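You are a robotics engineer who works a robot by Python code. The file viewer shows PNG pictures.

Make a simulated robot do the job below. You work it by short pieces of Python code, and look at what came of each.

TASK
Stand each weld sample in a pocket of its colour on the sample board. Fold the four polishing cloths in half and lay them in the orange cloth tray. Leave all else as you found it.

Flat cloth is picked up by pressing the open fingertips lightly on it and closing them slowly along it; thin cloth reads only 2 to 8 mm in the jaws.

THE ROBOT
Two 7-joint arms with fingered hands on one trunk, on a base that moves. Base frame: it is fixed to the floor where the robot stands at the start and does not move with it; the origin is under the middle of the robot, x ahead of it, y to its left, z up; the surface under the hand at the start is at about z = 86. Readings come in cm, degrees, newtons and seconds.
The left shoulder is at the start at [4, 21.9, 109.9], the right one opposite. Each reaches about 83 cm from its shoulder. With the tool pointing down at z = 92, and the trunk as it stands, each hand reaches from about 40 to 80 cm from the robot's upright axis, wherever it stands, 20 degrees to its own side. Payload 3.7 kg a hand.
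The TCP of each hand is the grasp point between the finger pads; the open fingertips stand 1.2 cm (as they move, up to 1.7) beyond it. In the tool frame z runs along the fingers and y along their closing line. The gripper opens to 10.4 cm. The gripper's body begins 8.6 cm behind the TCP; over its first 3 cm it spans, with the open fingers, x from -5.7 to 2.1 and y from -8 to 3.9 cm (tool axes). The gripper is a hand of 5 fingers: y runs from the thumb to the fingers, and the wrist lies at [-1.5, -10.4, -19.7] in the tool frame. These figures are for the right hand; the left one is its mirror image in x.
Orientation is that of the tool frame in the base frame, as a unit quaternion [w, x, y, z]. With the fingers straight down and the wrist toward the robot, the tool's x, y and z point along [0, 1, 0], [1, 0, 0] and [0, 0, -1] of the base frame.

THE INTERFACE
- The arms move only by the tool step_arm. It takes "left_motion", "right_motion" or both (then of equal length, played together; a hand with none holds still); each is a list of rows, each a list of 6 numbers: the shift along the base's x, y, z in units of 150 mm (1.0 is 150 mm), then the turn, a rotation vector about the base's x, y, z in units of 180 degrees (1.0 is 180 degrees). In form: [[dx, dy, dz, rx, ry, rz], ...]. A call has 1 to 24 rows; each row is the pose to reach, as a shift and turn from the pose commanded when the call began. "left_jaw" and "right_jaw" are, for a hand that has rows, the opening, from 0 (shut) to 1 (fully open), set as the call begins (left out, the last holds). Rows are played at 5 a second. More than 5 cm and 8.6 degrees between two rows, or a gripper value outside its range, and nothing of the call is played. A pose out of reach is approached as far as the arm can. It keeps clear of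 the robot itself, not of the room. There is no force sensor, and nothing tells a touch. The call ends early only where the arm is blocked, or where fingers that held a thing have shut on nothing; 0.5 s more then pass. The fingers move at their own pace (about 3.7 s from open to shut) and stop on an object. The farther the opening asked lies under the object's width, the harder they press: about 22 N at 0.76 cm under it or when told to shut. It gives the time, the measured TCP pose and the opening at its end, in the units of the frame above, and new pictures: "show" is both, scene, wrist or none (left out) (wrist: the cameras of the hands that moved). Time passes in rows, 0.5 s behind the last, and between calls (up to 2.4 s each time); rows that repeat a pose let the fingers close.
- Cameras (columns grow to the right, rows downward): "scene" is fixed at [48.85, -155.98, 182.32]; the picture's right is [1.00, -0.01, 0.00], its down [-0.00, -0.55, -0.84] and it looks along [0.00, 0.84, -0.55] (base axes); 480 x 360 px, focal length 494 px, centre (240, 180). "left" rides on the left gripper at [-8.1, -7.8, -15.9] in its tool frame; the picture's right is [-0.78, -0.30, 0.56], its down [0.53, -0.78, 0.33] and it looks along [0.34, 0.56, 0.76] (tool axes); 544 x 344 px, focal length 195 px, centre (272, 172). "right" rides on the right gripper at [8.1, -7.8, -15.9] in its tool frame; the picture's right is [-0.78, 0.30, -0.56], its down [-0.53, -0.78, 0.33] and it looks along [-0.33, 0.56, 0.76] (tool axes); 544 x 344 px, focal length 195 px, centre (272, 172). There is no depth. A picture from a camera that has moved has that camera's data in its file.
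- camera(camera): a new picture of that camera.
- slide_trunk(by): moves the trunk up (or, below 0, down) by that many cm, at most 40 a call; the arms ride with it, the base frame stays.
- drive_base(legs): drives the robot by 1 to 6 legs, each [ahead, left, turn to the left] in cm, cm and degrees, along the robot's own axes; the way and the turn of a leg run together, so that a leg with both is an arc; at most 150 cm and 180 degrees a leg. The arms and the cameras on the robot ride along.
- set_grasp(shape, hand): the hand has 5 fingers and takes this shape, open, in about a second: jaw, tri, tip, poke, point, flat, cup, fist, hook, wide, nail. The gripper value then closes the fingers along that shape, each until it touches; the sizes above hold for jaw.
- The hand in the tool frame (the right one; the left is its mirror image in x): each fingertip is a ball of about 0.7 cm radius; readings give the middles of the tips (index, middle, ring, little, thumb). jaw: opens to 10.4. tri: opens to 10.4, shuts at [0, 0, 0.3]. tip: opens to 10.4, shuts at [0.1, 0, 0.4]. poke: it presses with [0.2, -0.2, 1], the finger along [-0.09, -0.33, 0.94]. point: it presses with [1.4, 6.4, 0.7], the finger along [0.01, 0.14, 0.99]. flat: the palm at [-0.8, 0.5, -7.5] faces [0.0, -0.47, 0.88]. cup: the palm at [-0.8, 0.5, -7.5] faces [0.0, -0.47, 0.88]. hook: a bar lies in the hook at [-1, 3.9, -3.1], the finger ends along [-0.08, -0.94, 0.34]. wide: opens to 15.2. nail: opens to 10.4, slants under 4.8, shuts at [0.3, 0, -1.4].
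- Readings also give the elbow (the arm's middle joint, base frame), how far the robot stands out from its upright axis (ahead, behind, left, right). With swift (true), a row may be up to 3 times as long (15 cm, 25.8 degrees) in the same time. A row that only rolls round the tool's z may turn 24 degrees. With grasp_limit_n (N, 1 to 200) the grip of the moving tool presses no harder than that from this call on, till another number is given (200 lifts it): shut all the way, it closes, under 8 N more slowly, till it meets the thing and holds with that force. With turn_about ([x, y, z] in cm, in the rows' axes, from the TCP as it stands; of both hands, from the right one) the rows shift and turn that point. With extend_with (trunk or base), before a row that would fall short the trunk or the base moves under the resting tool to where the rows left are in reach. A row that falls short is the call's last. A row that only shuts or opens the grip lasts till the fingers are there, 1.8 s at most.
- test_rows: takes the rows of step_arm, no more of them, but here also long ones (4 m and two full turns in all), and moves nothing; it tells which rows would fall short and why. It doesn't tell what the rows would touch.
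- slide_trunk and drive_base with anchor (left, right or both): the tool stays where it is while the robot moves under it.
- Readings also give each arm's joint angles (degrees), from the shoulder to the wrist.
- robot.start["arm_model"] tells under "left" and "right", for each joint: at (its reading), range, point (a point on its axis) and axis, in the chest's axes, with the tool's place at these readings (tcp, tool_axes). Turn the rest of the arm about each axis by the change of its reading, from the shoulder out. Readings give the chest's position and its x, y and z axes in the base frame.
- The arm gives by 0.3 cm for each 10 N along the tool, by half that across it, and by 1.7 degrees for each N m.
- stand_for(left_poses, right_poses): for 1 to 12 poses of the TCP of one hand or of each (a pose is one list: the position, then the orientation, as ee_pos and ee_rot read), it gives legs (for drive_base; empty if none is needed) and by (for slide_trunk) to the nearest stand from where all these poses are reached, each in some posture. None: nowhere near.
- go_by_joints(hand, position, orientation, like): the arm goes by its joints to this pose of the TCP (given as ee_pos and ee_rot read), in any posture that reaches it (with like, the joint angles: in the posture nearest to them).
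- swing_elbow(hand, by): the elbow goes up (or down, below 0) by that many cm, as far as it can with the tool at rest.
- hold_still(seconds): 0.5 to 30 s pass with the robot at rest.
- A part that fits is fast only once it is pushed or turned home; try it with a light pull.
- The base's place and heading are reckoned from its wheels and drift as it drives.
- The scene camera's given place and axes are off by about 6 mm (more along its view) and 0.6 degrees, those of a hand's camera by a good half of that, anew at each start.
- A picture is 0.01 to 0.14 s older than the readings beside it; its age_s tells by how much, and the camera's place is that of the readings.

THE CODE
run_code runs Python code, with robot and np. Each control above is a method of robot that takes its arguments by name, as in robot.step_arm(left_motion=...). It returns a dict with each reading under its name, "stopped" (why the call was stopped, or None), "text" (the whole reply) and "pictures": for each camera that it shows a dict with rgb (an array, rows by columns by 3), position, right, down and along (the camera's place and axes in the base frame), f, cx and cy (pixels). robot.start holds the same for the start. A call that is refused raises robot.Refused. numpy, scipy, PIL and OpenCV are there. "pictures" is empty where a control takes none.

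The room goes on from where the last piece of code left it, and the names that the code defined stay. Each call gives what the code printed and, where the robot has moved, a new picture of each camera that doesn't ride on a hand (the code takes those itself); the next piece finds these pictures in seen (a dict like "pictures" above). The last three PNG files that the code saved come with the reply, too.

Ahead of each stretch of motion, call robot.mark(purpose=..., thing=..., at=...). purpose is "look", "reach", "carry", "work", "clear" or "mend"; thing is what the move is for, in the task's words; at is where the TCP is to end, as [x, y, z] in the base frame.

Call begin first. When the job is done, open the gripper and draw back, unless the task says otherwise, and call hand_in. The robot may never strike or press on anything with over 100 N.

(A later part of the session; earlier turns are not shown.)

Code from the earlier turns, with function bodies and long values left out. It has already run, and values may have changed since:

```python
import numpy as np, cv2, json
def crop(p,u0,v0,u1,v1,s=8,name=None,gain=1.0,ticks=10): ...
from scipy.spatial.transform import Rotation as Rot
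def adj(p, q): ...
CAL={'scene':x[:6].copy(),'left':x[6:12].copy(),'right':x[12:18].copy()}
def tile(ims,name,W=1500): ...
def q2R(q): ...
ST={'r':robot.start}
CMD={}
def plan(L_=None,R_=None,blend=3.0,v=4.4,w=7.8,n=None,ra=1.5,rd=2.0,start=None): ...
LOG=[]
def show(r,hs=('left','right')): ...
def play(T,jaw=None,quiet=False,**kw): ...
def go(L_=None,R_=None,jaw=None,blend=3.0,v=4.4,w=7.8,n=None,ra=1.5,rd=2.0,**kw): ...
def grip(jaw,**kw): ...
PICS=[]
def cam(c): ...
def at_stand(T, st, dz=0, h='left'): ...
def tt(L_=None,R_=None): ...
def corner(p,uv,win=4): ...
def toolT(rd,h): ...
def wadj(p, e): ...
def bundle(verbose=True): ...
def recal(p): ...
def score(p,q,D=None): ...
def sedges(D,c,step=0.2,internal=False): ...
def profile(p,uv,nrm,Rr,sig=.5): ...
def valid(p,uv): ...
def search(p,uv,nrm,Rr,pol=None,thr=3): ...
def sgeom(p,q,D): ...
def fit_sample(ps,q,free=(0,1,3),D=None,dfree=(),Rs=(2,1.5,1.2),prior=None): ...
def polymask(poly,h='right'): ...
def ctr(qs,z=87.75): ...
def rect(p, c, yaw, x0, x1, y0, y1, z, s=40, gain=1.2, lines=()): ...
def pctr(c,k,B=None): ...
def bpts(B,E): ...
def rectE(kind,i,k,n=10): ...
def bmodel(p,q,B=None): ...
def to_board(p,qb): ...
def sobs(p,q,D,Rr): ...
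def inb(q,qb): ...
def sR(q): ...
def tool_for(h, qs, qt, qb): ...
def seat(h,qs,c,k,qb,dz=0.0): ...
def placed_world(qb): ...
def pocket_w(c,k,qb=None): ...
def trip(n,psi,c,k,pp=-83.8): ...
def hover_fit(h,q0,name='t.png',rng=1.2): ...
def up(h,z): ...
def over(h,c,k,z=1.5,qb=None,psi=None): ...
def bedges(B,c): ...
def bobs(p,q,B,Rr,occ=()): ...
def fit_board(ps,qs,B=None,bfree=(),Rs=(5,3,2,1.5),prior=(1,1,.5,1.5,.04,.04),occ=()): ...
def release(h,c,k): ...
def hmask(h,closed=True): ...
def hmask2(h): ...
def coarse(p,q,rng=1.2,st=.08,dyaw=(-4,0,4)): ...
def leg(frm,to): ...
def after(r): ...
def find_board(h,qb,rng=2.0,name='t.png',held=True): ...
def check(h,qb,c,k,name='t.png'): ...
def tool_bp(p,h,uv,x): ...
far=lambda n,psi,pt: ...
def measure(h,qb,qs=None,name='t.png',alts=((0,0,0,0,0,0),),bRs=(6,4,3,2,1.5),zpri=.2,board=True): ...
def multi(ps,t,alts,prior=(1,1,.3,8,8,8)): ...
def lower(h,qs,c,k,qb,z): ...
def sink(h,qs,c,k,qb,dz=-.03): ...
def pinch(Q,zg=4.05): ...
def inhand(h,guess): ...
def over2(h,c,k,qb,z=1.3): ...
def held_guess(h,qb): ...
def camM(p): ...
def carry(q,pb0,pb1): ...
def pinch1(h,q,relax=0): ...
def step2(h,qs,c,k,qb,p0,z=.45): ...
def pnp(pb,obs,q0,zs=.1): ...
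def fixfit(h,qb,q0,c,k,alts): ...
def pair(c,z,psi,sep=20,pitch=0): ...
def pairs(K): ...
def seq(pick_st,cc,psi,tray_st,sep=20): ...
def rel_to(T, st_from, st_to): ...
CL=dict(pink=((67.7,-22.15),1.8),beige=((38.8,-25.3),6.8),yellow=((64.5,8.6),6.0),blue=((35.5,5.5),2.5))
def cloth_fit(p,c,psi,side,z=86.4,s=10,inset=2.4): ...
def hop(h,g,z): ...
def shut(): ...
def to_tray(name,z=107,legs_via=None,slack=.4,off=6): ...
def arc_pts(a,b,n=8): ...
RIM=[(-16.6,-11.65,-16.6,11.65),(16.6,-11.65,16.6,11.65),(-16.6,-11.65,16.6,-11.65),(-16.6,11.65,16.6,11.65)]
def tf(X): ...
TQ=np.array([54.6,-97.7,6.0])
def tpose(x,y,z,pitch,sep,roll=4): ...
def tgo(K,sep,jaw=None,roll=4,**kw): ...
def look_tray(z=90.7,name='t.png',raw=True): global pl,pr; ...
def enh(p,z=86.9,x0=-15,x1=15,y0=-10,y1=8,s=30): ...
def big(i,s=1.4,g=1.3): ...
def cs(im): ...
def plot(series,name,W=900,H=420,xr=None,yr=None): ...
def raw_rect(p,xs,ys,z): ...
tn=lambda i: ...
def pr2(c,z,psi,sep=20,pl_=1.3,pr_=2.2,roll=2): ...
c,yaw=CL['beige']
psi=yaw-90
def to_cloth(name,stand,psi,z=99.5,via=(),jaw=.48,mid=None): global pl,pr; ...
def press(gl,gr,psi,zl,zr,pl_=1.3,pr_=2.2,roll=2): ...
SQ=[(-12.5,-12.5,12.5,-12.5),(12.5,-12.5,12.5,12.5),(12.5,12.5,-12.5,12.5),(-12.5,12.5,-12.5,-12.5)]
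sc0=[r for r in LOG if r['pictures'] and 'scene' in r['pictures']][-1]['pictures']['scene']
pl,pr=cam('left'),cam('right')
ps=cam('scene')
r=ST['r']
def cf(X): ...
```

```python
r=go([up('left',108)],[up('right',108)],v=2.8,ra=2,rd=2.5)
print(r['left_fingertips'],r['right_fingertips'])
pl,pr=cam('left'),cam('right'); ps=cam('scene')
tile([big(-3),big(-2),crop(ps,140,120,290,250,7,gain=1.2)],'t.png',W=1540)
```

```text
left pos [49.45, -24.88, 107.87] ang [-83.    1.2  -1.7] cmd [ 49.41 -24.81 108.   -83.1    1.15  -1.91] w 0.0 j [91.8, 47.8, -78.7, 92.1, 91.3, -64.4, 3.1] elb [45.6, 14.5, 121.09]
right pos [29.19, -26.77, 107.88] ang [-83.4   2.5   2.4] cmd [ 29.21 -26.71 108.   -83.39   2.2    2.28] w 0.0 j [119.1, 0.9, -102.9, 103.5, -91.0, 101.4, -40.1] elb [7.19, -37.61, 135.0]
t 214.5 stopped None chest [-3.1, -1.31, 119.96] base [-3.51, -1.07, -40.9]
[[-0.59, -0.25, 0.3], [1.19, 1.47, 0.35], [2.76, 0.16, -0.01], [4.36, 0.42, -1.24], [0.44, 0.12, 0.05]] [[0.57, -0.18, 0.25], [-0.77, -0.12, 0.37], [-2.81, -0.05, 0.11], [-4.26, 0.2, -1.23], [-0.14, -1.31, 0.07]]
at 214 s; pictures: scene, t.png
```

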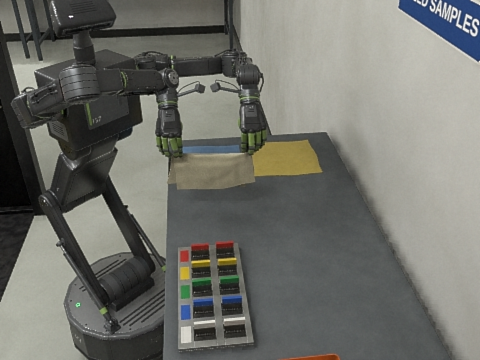

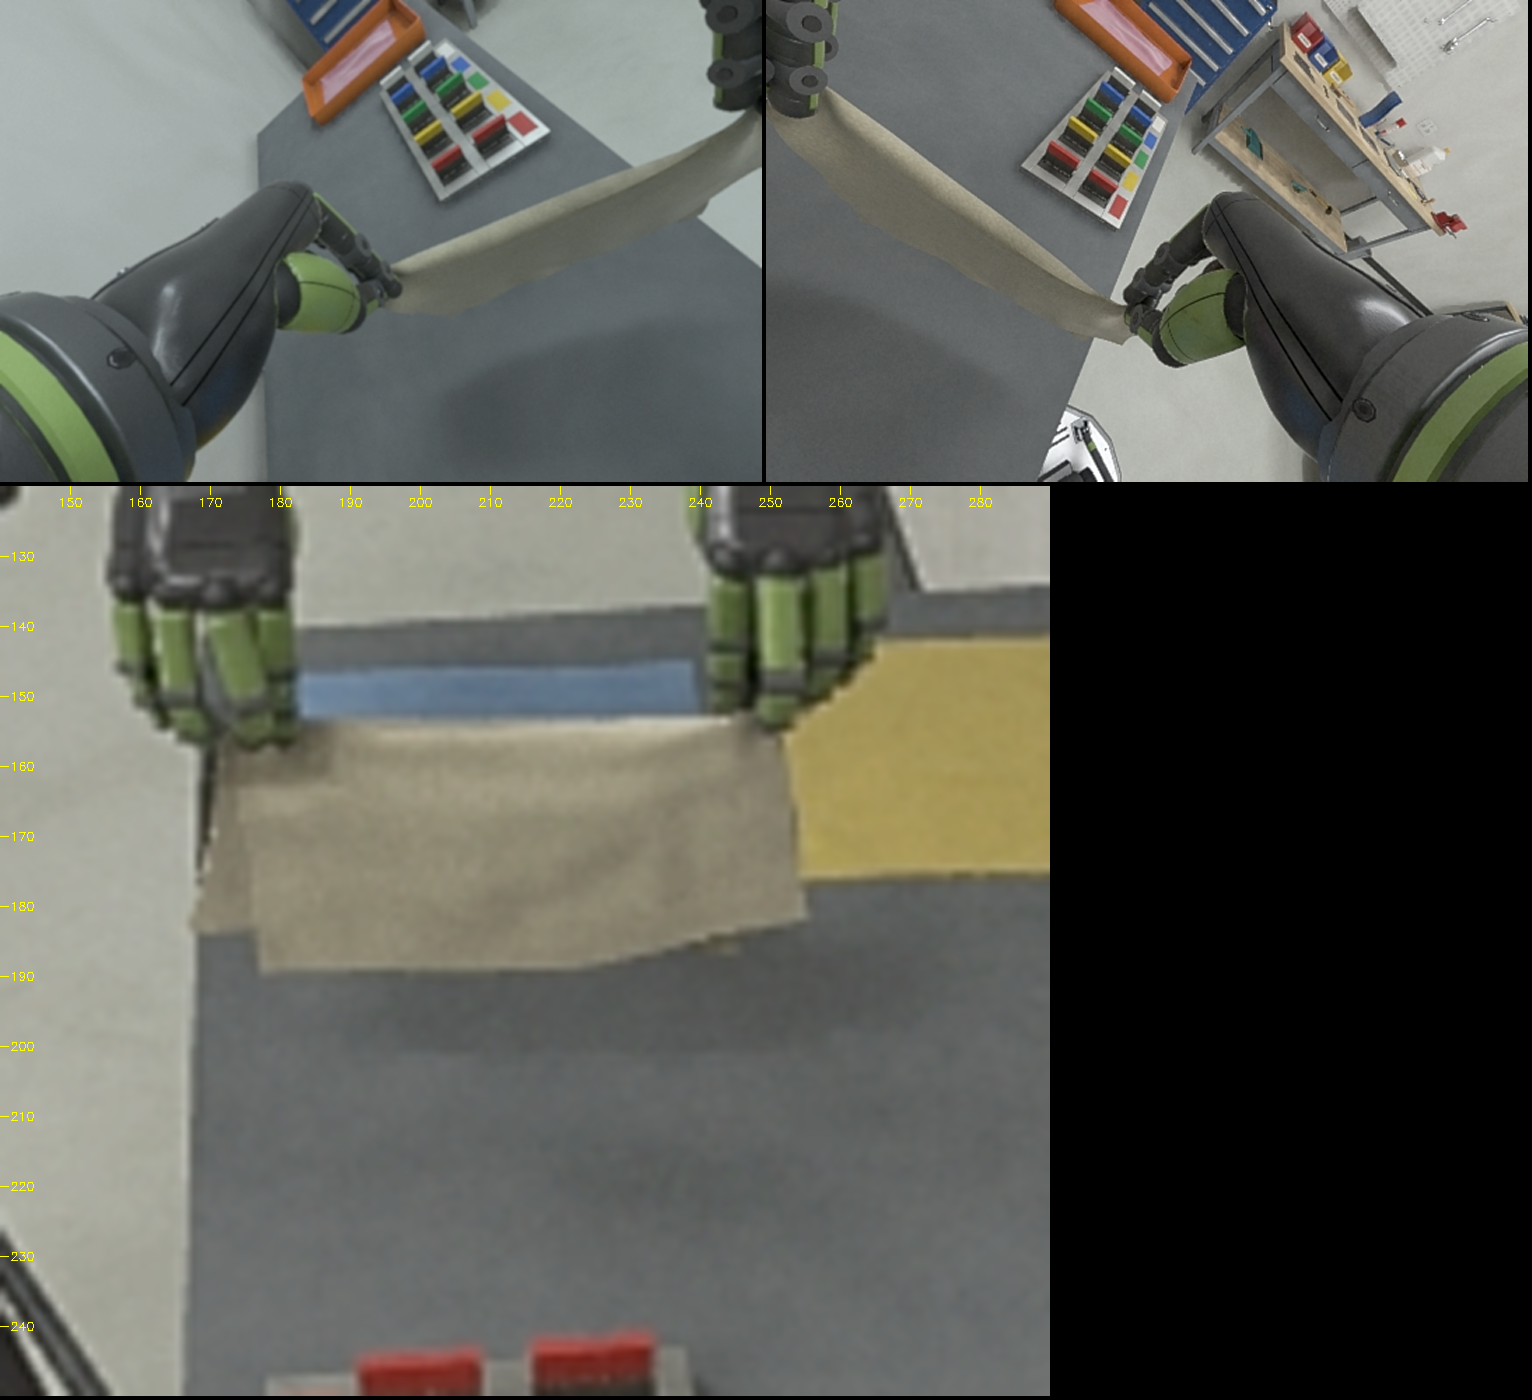

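```python
cp,yp=CL['pink']
for i in range(103,112): print(i,PICS[i]['name'],PICS[i]['rd']['time'])
tile([rect(PICS[i],cp,yp,-16,16,-16,16,86.4,15,lines=SQ) for i in (105,106,109,110,111)]+[rect(seen0['scene'] if 'seen0' in globals() else adj(robot.start['pictures']['scene'],CAL['scene']),cp,yp,-16,16,-16,16,86.4,15,lines=SQ)],'t.png',W=1500)
```

```text
103 scene 153.8
104 scene 163.1
105 left 163.1
106 right 163.1
107 left 168.2
108 right 168.2
109 left 173.3
110 right 173.3
111 scene 173.3
at 214 s; pictures: t.png
```

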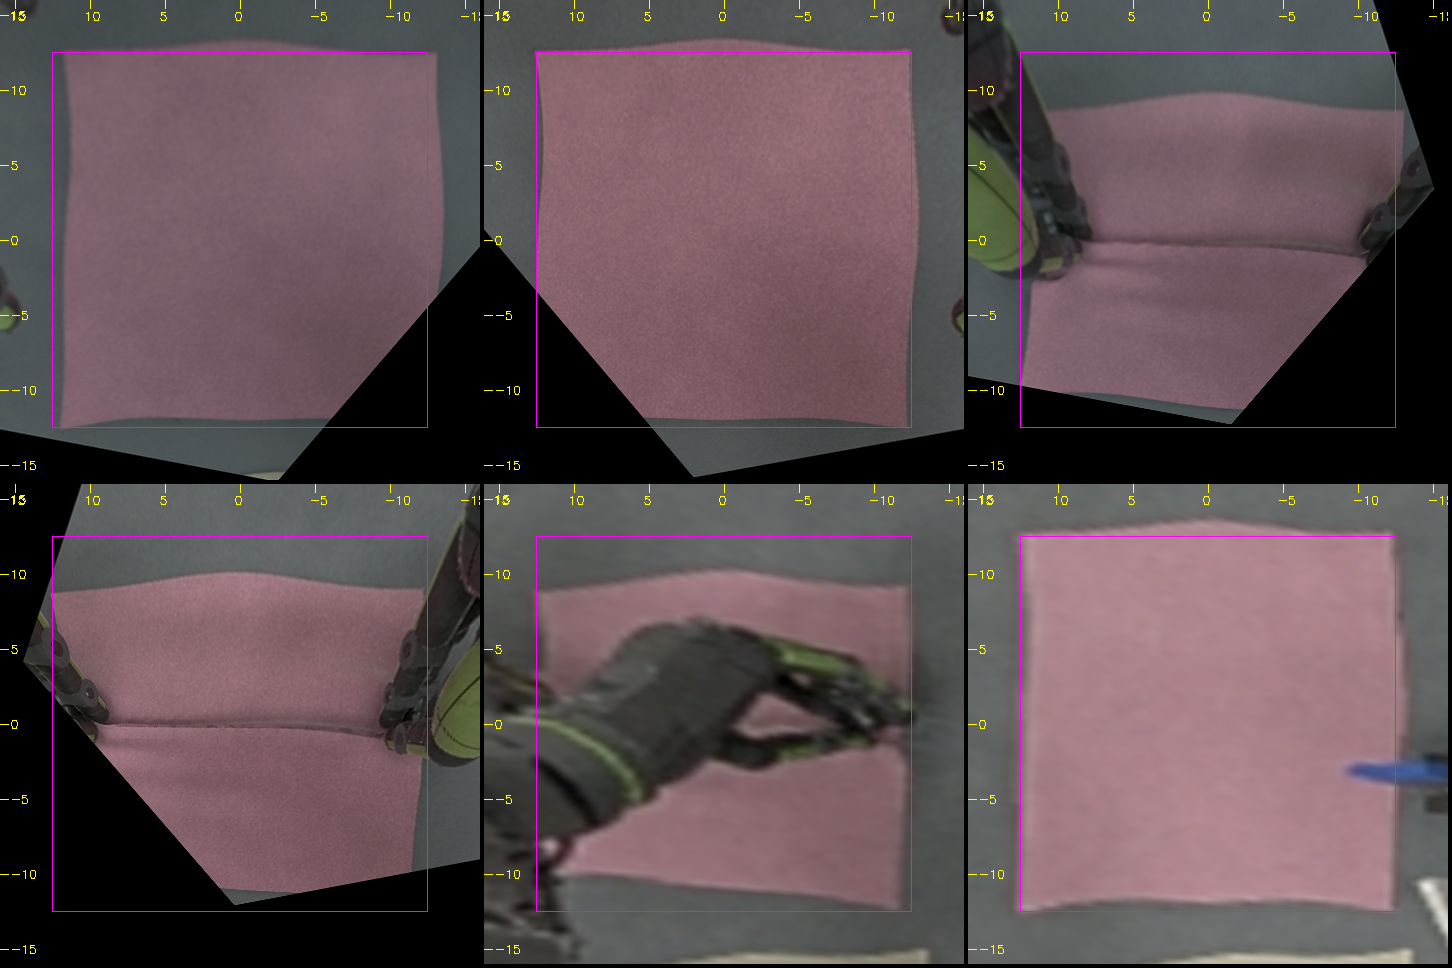

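```python
b0=ST['r']['robot x, y, heading']; ST2=(11.0,-65.6,-40.9)
sep=np.linalg.norm(CMD['left'][:2]-CMD['right'][:2]); print(sep)
K=[tpose(-.5,7,102,1,sep,2),tpose(-.5,-6.5,88.8,1,sep,2)]
s=tt(at_stand([k[0] for k in K],ST2),at_stand([k[1] for k in K],ST2));print(s);assert 'every' in s
robot.mark(purpose='carry',thing='beige polishing cloth',at=[64.8,-102.0,88.9])
r=robot.drive_base(legs=[leg(b0,ST2)]);after(r);print(r['left_fingertips'],r['right_fingertips'])
print(tf(CMD['left']),tf(CMD['right']))
look_tray(90.7,'t.png')
```

```text
20.289159667172022
every row is in reach
left pos [63.98, -89.72, 107.85] ang [-83.2   1.3  -1.8] cmd [ 63.98 -89.72 107.85 -83.21   1.27  -1.8 ] w 0.0 j [91.7, 48.0, -78.6, 92.3, 91.4, -64.2, 3.1] elb [60.29, -50.2, 121.12]
right pos [43.77, -91.58, 107.91] ang [-83.6   2.1   2.4] cmd [ 43.77 -91.58 107.91 -83.62   2.09   2.41] w 0.0 j [119.0, 1.0, -102.8, 103.4, -90.9, 101.3, -40.2] elb [21.7, -102.4, 135.0]
t 220.0 stopped None chest [11.47, -66.03, 119.95] base [11.01, -65.29, -40.9]
[-43.7, 3.5] [61.0, 32.0, 52.0, 28.0]
[[-0.59, -0.25, 0.3], [1.1, 1.44, 0.38], [2.81, 0.22, 0.15], [4.36, 0.42, -1.24], [0.35, 0.2, -0.01]] [[0.57, -0.18, 0.25], [-0.77, -0.12, 0.37], [-2.81, -0.05, 0.11], [-4.26, 0.2, -1.23], [-0.14, -1.31, 0.07]]
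[ 10.    7.  107.8] [-10.3   7.2 107.9]
at 220 s; pictures: scene, t.png
```

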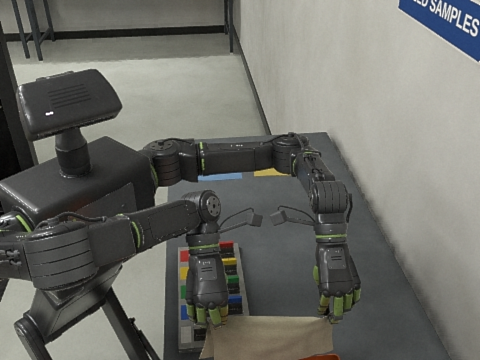

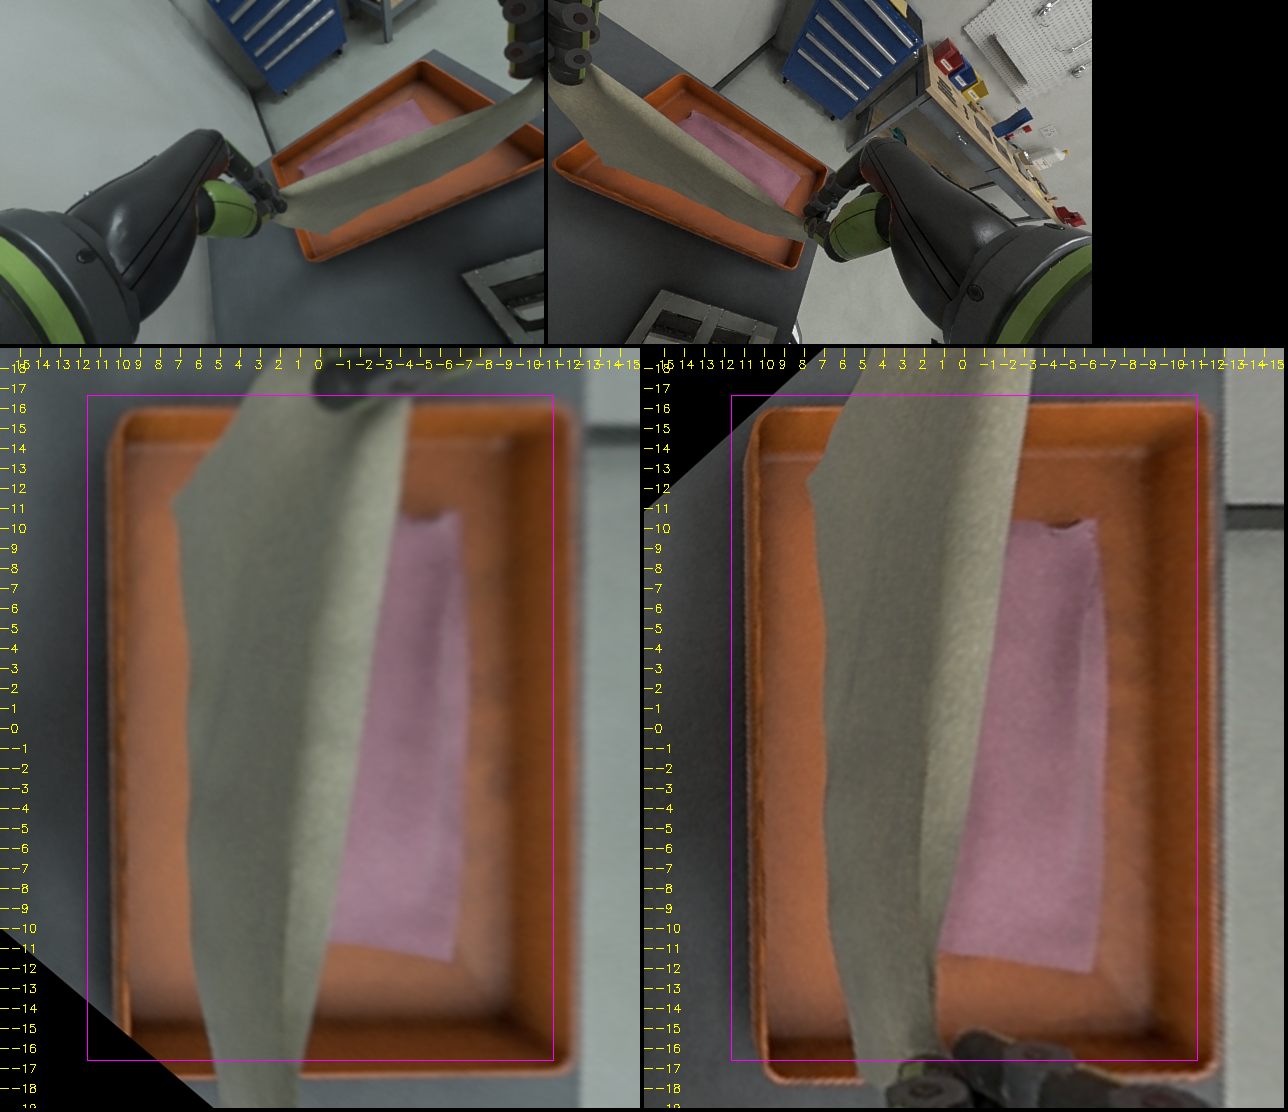

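```python
def shiftTQ(dx,dy):
    TQ[:2]=TQ[:2]+Rot.from_euler('z',TQ[2],degrees=True).apply([dx,dy,0])[:2]
def tq(X): return np.r_[Rot.from_euler('z',-TQ[2],degrees=True).apply([X[0]-TQ[0],X[1]-TQ[1],0])[:2],X[2]].round(1)
print(RIM); shiftTQ(-.65,-.8); print(TQ,tq(CMD['left']),tq(CMD['right']))
def tp(x,y,z,pitch,sep,roll=2,sk=0):
    cc=TQ[:2]+Rot.from_euler('z',TQ[2],degrees=True).apply([x,y,0])[:2]; l,r_=pair(cc,z,TQ[2]-90+sk,sep,pitch); l[5]=-roll;r_[5]=roll; return l,r_
def lay(sep,zend,x=0,sk=0,roll=2,y1=5.5,yend=-5.7):
    K=[tp(x,y1+1.8,zend+13.6,1.5,sep,roll,sk),tp(x,y1,zend+10.4,1,sep,roll,sk),tp(x,yend+1.2,zend+.6,1,sep,roll,sk),tp(x,yend,zend,1.5,sep,roll,sk)]
    T=plan([k[0] for k in K],[k[1] for k in K],blend=1.5,v=1.9,ra=2,rd=2.5); s=tt(T['left'],T['right']);print(len(T['left']),s);assert 'every' in s
    r=play(T)
    for h in T: print(h,'dz',round(r[h+'_ee_pos'][2]-CMD[h][2],2),r[h+'_fingertips'])
lay(sep,88.9,x=0,sk=3.5)
look_tray(87.2,'t.png')
```

```text
[(-16.6, -11.65, -16.6, 11.65), (16.6, -11.65, 16.6, 11.65), (-16.6, -11.65, 16.6, -11.65), (-16.6, 11.65, 16.6, 11.65)]
[ 54.03718354 -98.56356102   6.        ] [ 10.8   7.8 107.8] [ -9.5   8.  107.9]
16 every row is in reach
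left pos [64.61, -102.6, 88.85] ang [-80.3   1.6  -1.7] cmd [  64.64 -102.56   88.9   -80.5     1.5    -2.  ] w 0.0 j [74.9, 23.4, -84.5, 62.0, 80.2, -44.3, -1.0] elb [57.4, -63.01, 112.4]
right pos [44.56, -105.94, 88.88] ang [-80.4   1.4   2. ] cmd [  44.63 -105.91   88.9   -80.5     1.5     2.  ] w 0.04 j [97.6, 13.5, -121.5, 97.2, -119.8, 81.3, -47.7] elb [19.43, -109.9, 123.11]
t 226.1 stopped None chest [11.46, -66.13, 119.91] base [11.01, -65.29, -40.9]
left dz -0.05 [[-0.59, -0.25, 0.3], [1.1, 1.44, 0.38], [2.81, 0.22, 0.15], [4.36, 0.42, -1.24], [0.35, 0.2, -0.01]]
right dz -0.02 [[0.57, -0.18, 0.25], [-0.77, -0.12, 0.37], [-2.81, -0.05, 0.11], [-4.26, 0.2, -1.23], [-0.14, -1.31, 0.07]]
at 226 s; pictures: scene, t.png
```

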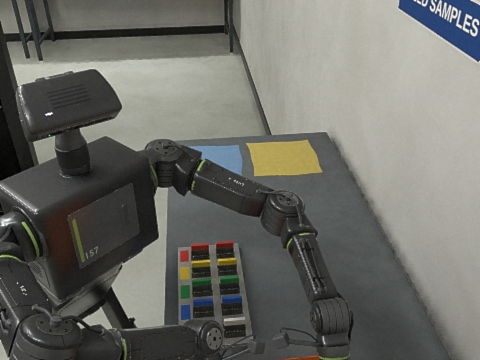

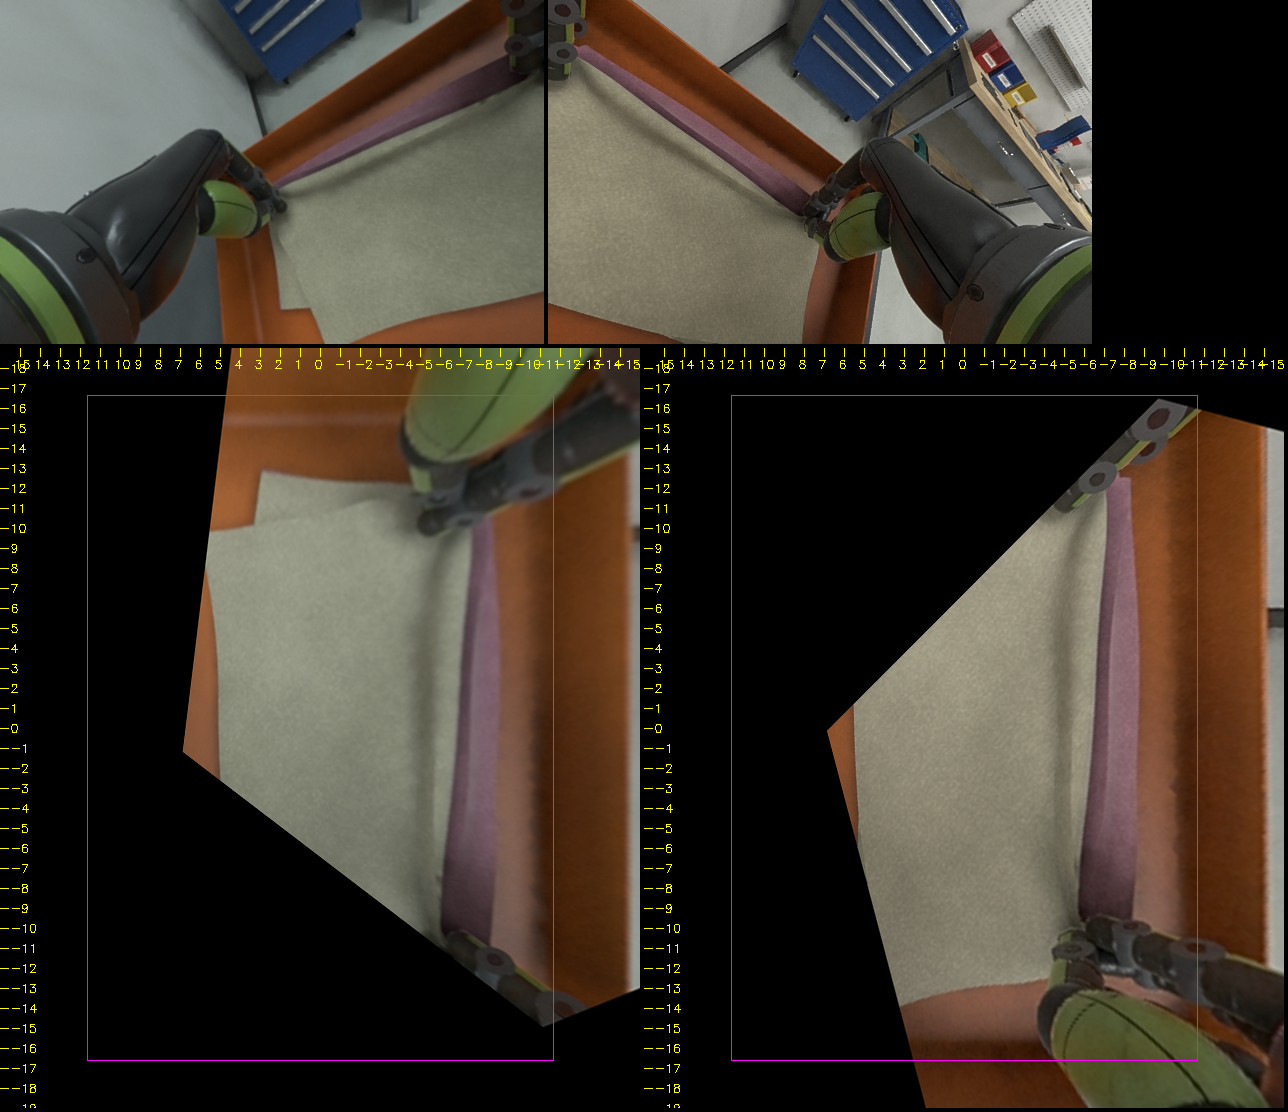

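```python
def tw(x,y,z,psi=-80.5,pitch=1.3,roll=-2):
    cc=TQ[:2]+Rot.from_euler('z',TQ[2],degrees=True).apply([x,y,0])[:2]; return [cc[0],cc[1],z,psi,pitch,roll]
print(tq(CMD['left']),tq(CMD['right']))
pA=(pl,pr)
robot.mark(purpose='mend',thing='beige polishing cloth (square the top layer)',at=[round(v,1) for v in tw(8.9,-5.1,87.7)[:3]])
grip({'left':.17})
Rr=CMD['right'].copy();Rr[5]=4
go([tw(9.8,-4.6,90.6),tw(8.6,-2.4,90.8)],[Rr],v=1.6,blend=1,ra=1.2,rd=1.0)
T=plan([tw(8.2,-1.7,90.2),tw(8.2,-1.7,88.4)],None,v=.9,blend=.6,ra=1.0,rd=1.0); T['left']=np.vstack([T['left']]+[T['left'][-1]-[0,0,d,0,0,0] for d in(.35,.6,.75)])
r=play(T,{'left':0}); print('dz',r['left_ee_pos'][2]-CMD['left'][2],r['left_fingertips'])
look_tray(87.2,'t.png')
```

```text
[10.1 -5.1 88.9] [-10.1  -6.3  88.9]
left pos [64.65, -102.62, 88.88] ang [-80.3   1.7  -1.8] cmd [  64.64 -102.56   88.9   -80.5     1.5    -2.  ] w 1.91 j [75.0, 23.4, -84.4, 62.0, 80.2, -44.3, -1.0] elb [57.4, -63.01, 112.4]
t 227.1 stopped None chest [11.47, -66.14, 119.91] base [11.01, -65.29, -40.9]
left pos [62.74, -100.06, 90.82] ang [-80.3   1.2  -1.9] cmd [  62.84 -100.05   90.8   -80.5     1.3    -2.  ] w 1.91 j [77.0, 29.6, -86.2, 74.2, 77.1, -46.1, 7.4] elb [58.68, -59.89, 113.69]
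right pos [44.58, -105.9, 88.83] ang [-80.4   1.6   4. ] cmd [  44.63 -105.91   88.9   -80.5     1.5     4.  ] w 0.04 j [97.5, 14.3, -121.7, 98.6, -121.8, 80.6, -45.5] elb [19.0, -110.1, 123.0]
t 228.2 stopped None chest [11.5, -66.13, 119.98] base [11.01, -65.29, -40.9]
left pos [62.4, -99.44, 87.79] ang [-80.4   1.3  -2.1] cmd [ 62.37 -99.4   87.65 -80.5    1.3   -2.  ] w 0.0 j [73.7, 29.9, -86.7, 74.1, 74.9, -43.2, 7.5] elb [58.42, -59.5, 112.2]
t 230.1 stopped None chest [11.48, -66.13, 119.99] base [11.02, -65.29, -40.9]
dz 0.14000000000000057 [[-0.71, 0.24, 0.41], [0.98, -0.13, 0.41], [2.84, 0.0, 0.09], [4.37, 0.2, -1.16], [0.08, 0.07, 0.3]]
at 230 s; pictures: scene, t.png
```

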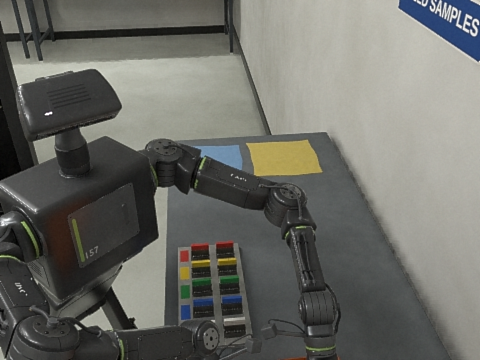

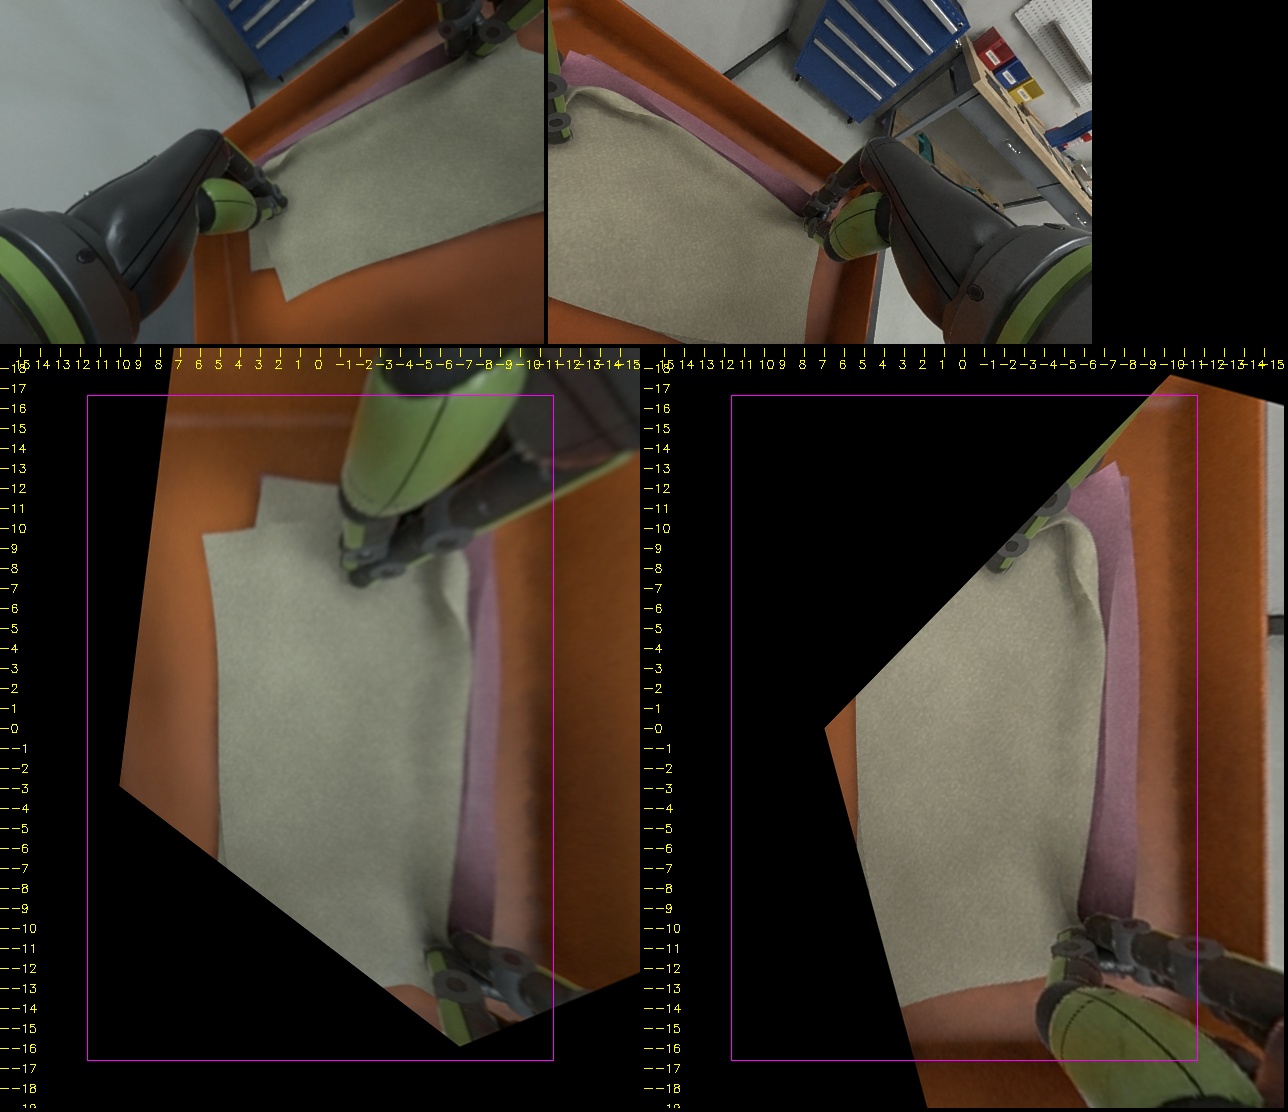

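```python
pB=(pl,pr)
r=go([tw(8.5,-3.2,87.65)],None,v=.5,ra=1,rd=1); print('dz',r['left_ee_pos'][2]-CMD['left'][2],r['left_fingertips'])
look_tray(87.2,'t.png')
```

```text
left pos [62.75, -100.85, 87.75] ang [-80.3   1.1  -2. ] cmd [  62.83 -100.86   87.65  -80.5     1.3    -2.  ] w 0.0 j [73.8, 26.9, -86.1, 69.5, 76.4, -43.5, 5.0] elb [57.99, -61.1, 112.01]
t 231.3 stopped None chest [11.45, -66.12, 119.98] base [11.01, -65.29, -40.9]
dz 0.09999999999999432 [[-0.66, 0.31, 0.51], [0.98, -0.13, 0.41], [2.84, 0.0, 0.09], [4.37, 0.2, -1.16], [0.08, 0.07, 0.3]]
at 231 s; pictures: scene, t.png
```

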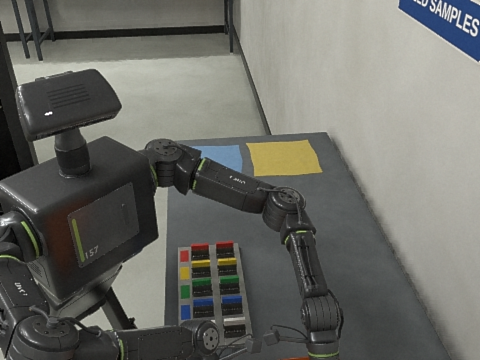

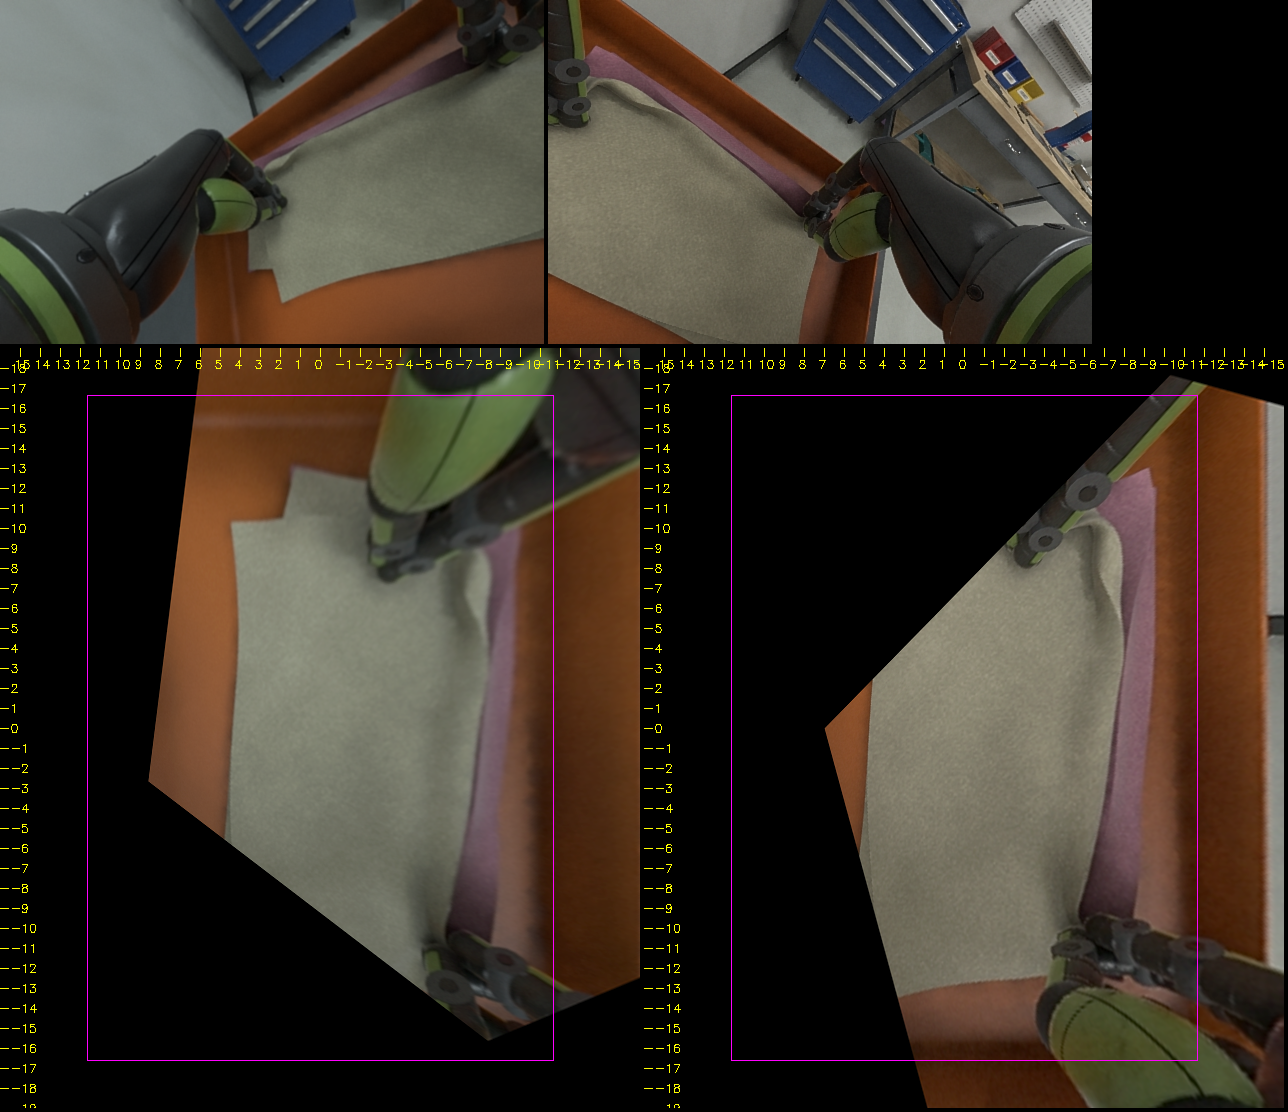

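```python
play({'left':np.array([tw(8.4,-2.7,87.65),tw(8.3,-2.2,87.65),tw(8.2,-1.7,87.65),tw(8.2,-1.55,87.65),tw(8.2,-1.55,87.7)]),'right':np.array([CMD['right']]*5)},{'right':.17})
T=plan([tw(8.2,-1.3,89.6),tw(7.7,4.9,89.8,roll=5),tw(7.7,4.95,88.6,roll=5)],[tw(-10.2,-6.1,92,roll=4),tw(-11,-5,98,roll=4)],v=1.8,blend=1,ra=1.5,rd=1.5)
r=play(T); print(r['left_fingertips'])
M=q2R(r['left_ee_rot']); print([tq(np.array(r['left_ee_pos'])+M@np.array(t)).tolist() for t in r['left_fingertips']])
look_tray(86.9,'t.png')
```

```text
left pos [62.3, -99.35, 87.8] ang [-80.3   1.3  -2.1] cmd [ 62.35 -99.25  87.7  -80.5    1.3   -2.  ] w 0.0 j [73.4, 30.1, -86.3, 74.5, 74.5, -43.4, 7.8] elb [58.39, -59.41, 112.11]
right pos [44.57, -105.92, 88.88] ang [-80.5   1.6   4. ] cmd [  44.63 -105.91   88.9   -80.5     1.5     4.  ] w 1.55 j [97.5, 14.3, -121.7, 98.6, -121.8, 80.6, -45.6] elb [18.98, -110.11, 123.1]
t 232.4 stopped None chest [11.47, -66.13, 119.98] base [11.02, -65.29, -40.9]
left pos [61.13, -92.84, 88.53] ang [-80.5   1.3   5.1] cmd [ 61.18 -92.84  88.6  -80.5    1.3    5.  ] w 0.0 j [74.5, 41.8, -89.9, 95.2, 58.7, -45.9, 22.2] elb [59.61, -53.11, 113.39]
right pos [43.61, -104.72, 98.02] ang [-80.5   1.1   4. ] cmd [  43.62 -104.69   98.    -80.5     1.3     4.  ] w 1.55 j [107.6, 17.7, -115.2, 105.7, -112.2, 86.9, -49.5] elb [16.81, -110.49, 128.5]
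t 234.3 stopped None chest [11.5, -66.11, 119.96] base [11.01, -65.29, -40.9]
[[-0.77, 0.35, 0.56], [1.18, 0.23, 0.51], [2.88, 0.31, 0.07], [4.3, 0.64, -1.22], [0.14, -0.27, 0.07]]
[[7.0, 4.5, 87.9], [8.9, 4.8, 88.1], [10.5, 4.8, 88.7], [11.9, 4.6, 90.1], [7.8, 5.2, 88.5]]
at 234 s; pictures: scene, t.png
```

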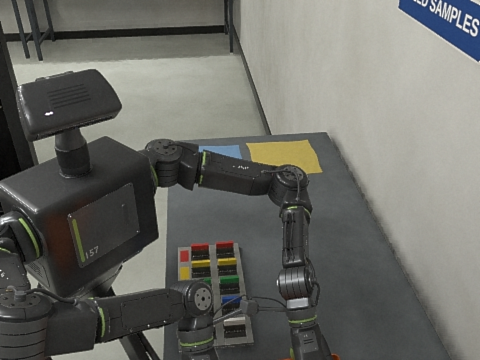

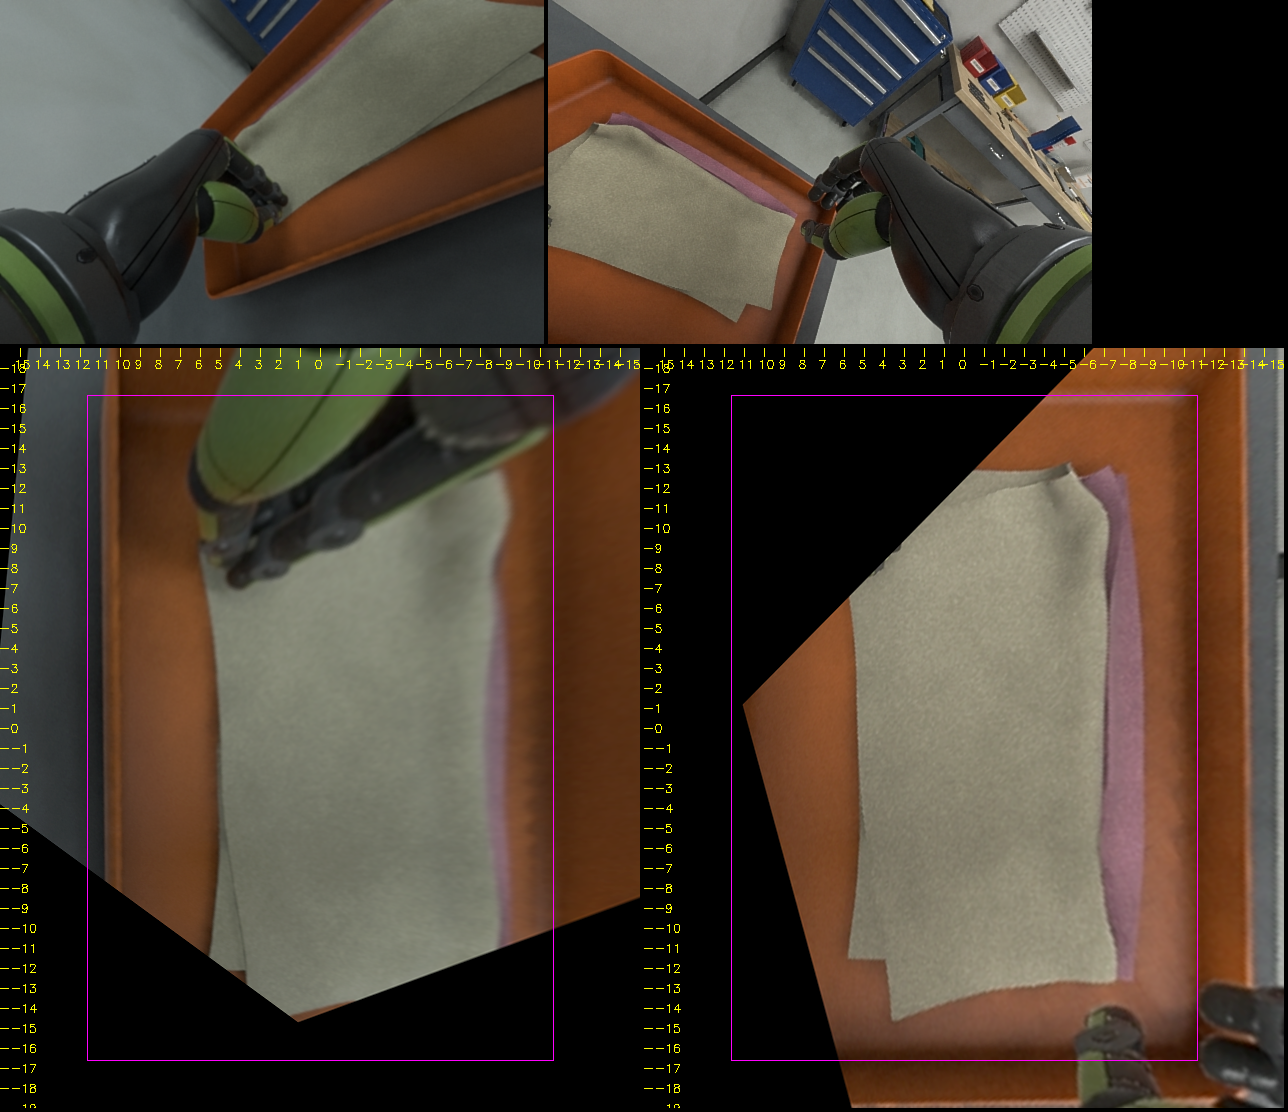

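```python
pC=(pl,pr)
r=play({'left':np.array([tw(7.75,5.05,z,roll=5) for z in(88.1,87.75,87.5,87.4)]+[tw(7.75+d,5.05-d*.2,87.4,roll=5) for d in(.3,.75,1.2,1.4)])})
print('dz',r['left_ee_pos'][2]-CMD['left'][2],r['left_fingertips'])
look_tray(86.9,'t.png')
```

```text
left pos [62.51, -92.86, 87.56] ang [-80.5   1.3   5.1] cmd [ 62.64 -92.86  87.4  -80.5    1.3    5.  ] w 0.0 j [73.6, 41.4, -89.9, 91.6, 60.5, -43.7, 18.7] elb [59.5, -53.21, 112.9]
t 236.1 stopped None chest [11.41, -66.07, 119.98] base [11.01, -65.29, -40.9]
dz 0.1599999999999966 [[-0.72, 0.0, 0.29], [1.28, 0.2, 0.53], [2.8, 0.08, 0.12], [4.35, 0.12, -1.23], [0.34, 0.34, 0.07]]
at 236 s; pictures: scene, t.png
```

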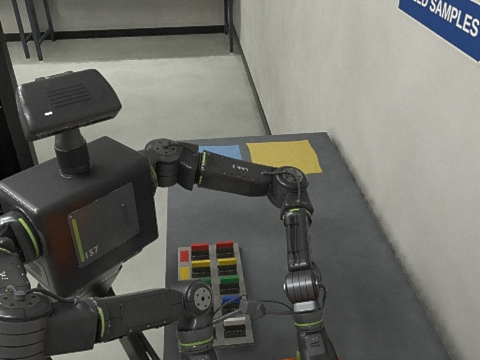

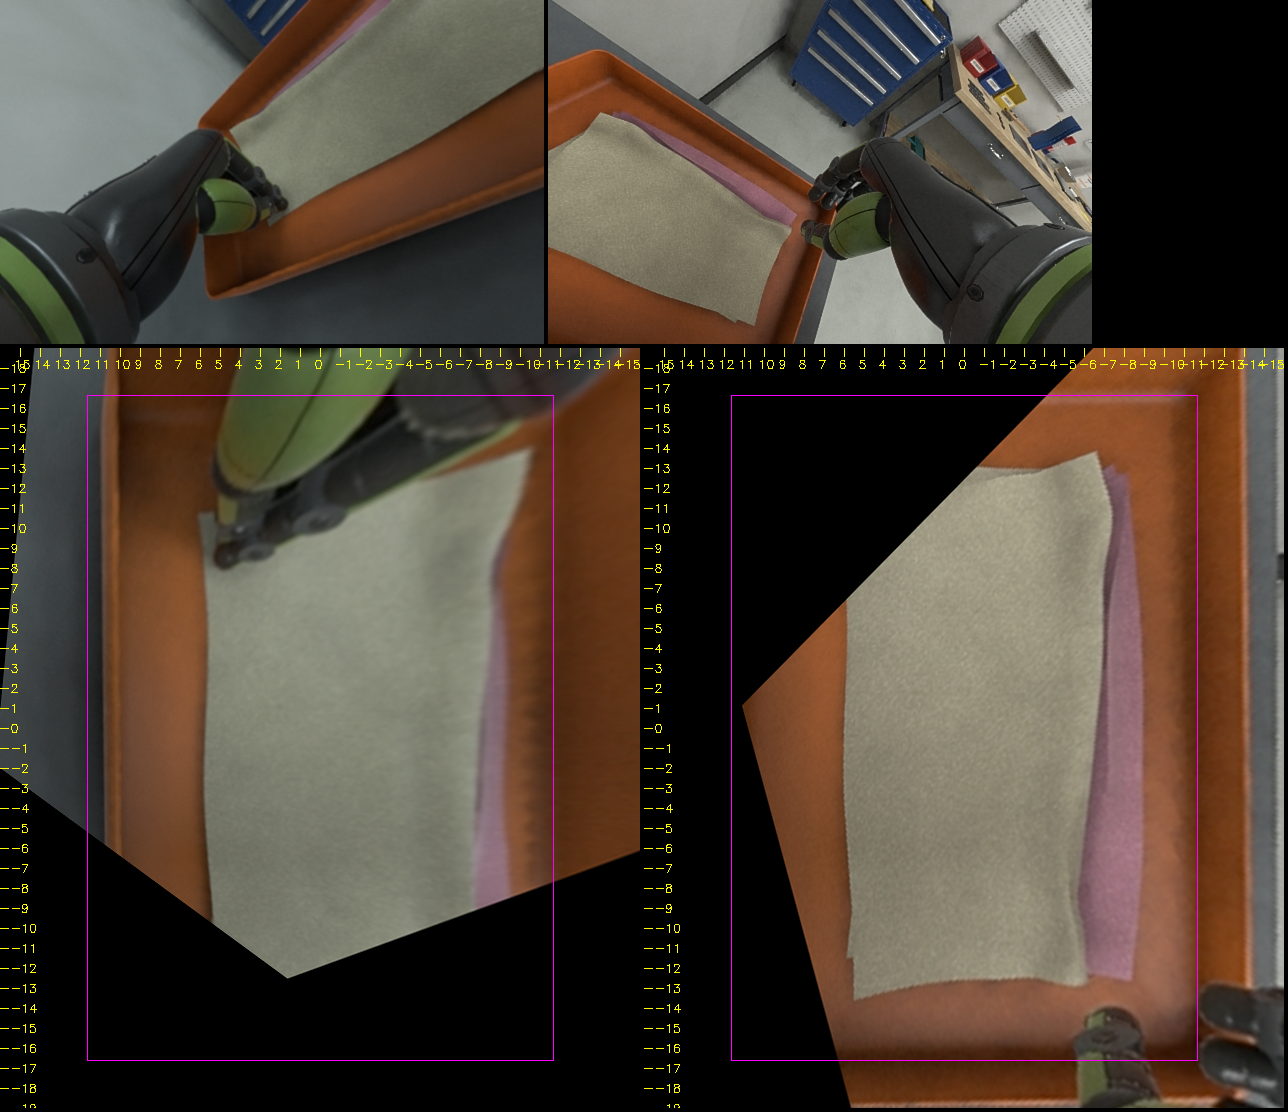

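```python
r=play({'left':np.array([tw(9.15+d*1.35,4.77-d*.95,87.4,roll=5+3*d) for d in(.2,.5,.8,1,1)])})
print('dz',r['left_ee_pos'][2]-CMD['left'][2],r['left_fingertips'])
look_tray(86.9,'u.png')
robot.mark(purpose='clear',thing='beige polishing cloth',at=[round(v,1) for v in tw(10.2,4,99)[:3]])
go([tw(10.4,3.9,91,roll=7),tw(10.2,4.0,99.5,roll=0)],None,v=3,ra=2.5,rd=1.5)
look_tray(86.9,'t.png')
```

```text
left pos [64.02, -93.71, 87.58] ang [-80.2   1.6   8. ] cmd [ 64.08 -93.67  87.4  -80.5    1.3    8.  ] w 0.0 j [73.9, 39.7, -90.0, 89.0, 58.1, -43.9, 18.5] elb [59.51, -54.21, 112.9]
t 239.2 stopped None chest [11.42, -66.07, 119.99] base [11.01, -65.29, -40.9]
dz 0.1799999999999926 [[-0.71, 0.0, 0.33], [1.28, 0.2, 0.53], [2.8, 0.08, 0.12], [4.35, 0.12, -1.23], [0.34, 0.34, 0.07]]
left pos [63.78, -93.51, 99.55] ang [-80.4   1.3   0. ] cmd [ 63.76 -93.52  99.5  -80.5    1.3    0.  ] w 0.0 j [84.9, 42.7, -83.8, 90.2, 80.1, -54.8, 9.7] elb [60.31, -53.1, 117.89]
t 241.1 stopped None chest [11.47, -66.08, 119.85] base [11.01, -65.29, -40.9]
at 241 s; pictures: scene, u.png, t.png
```

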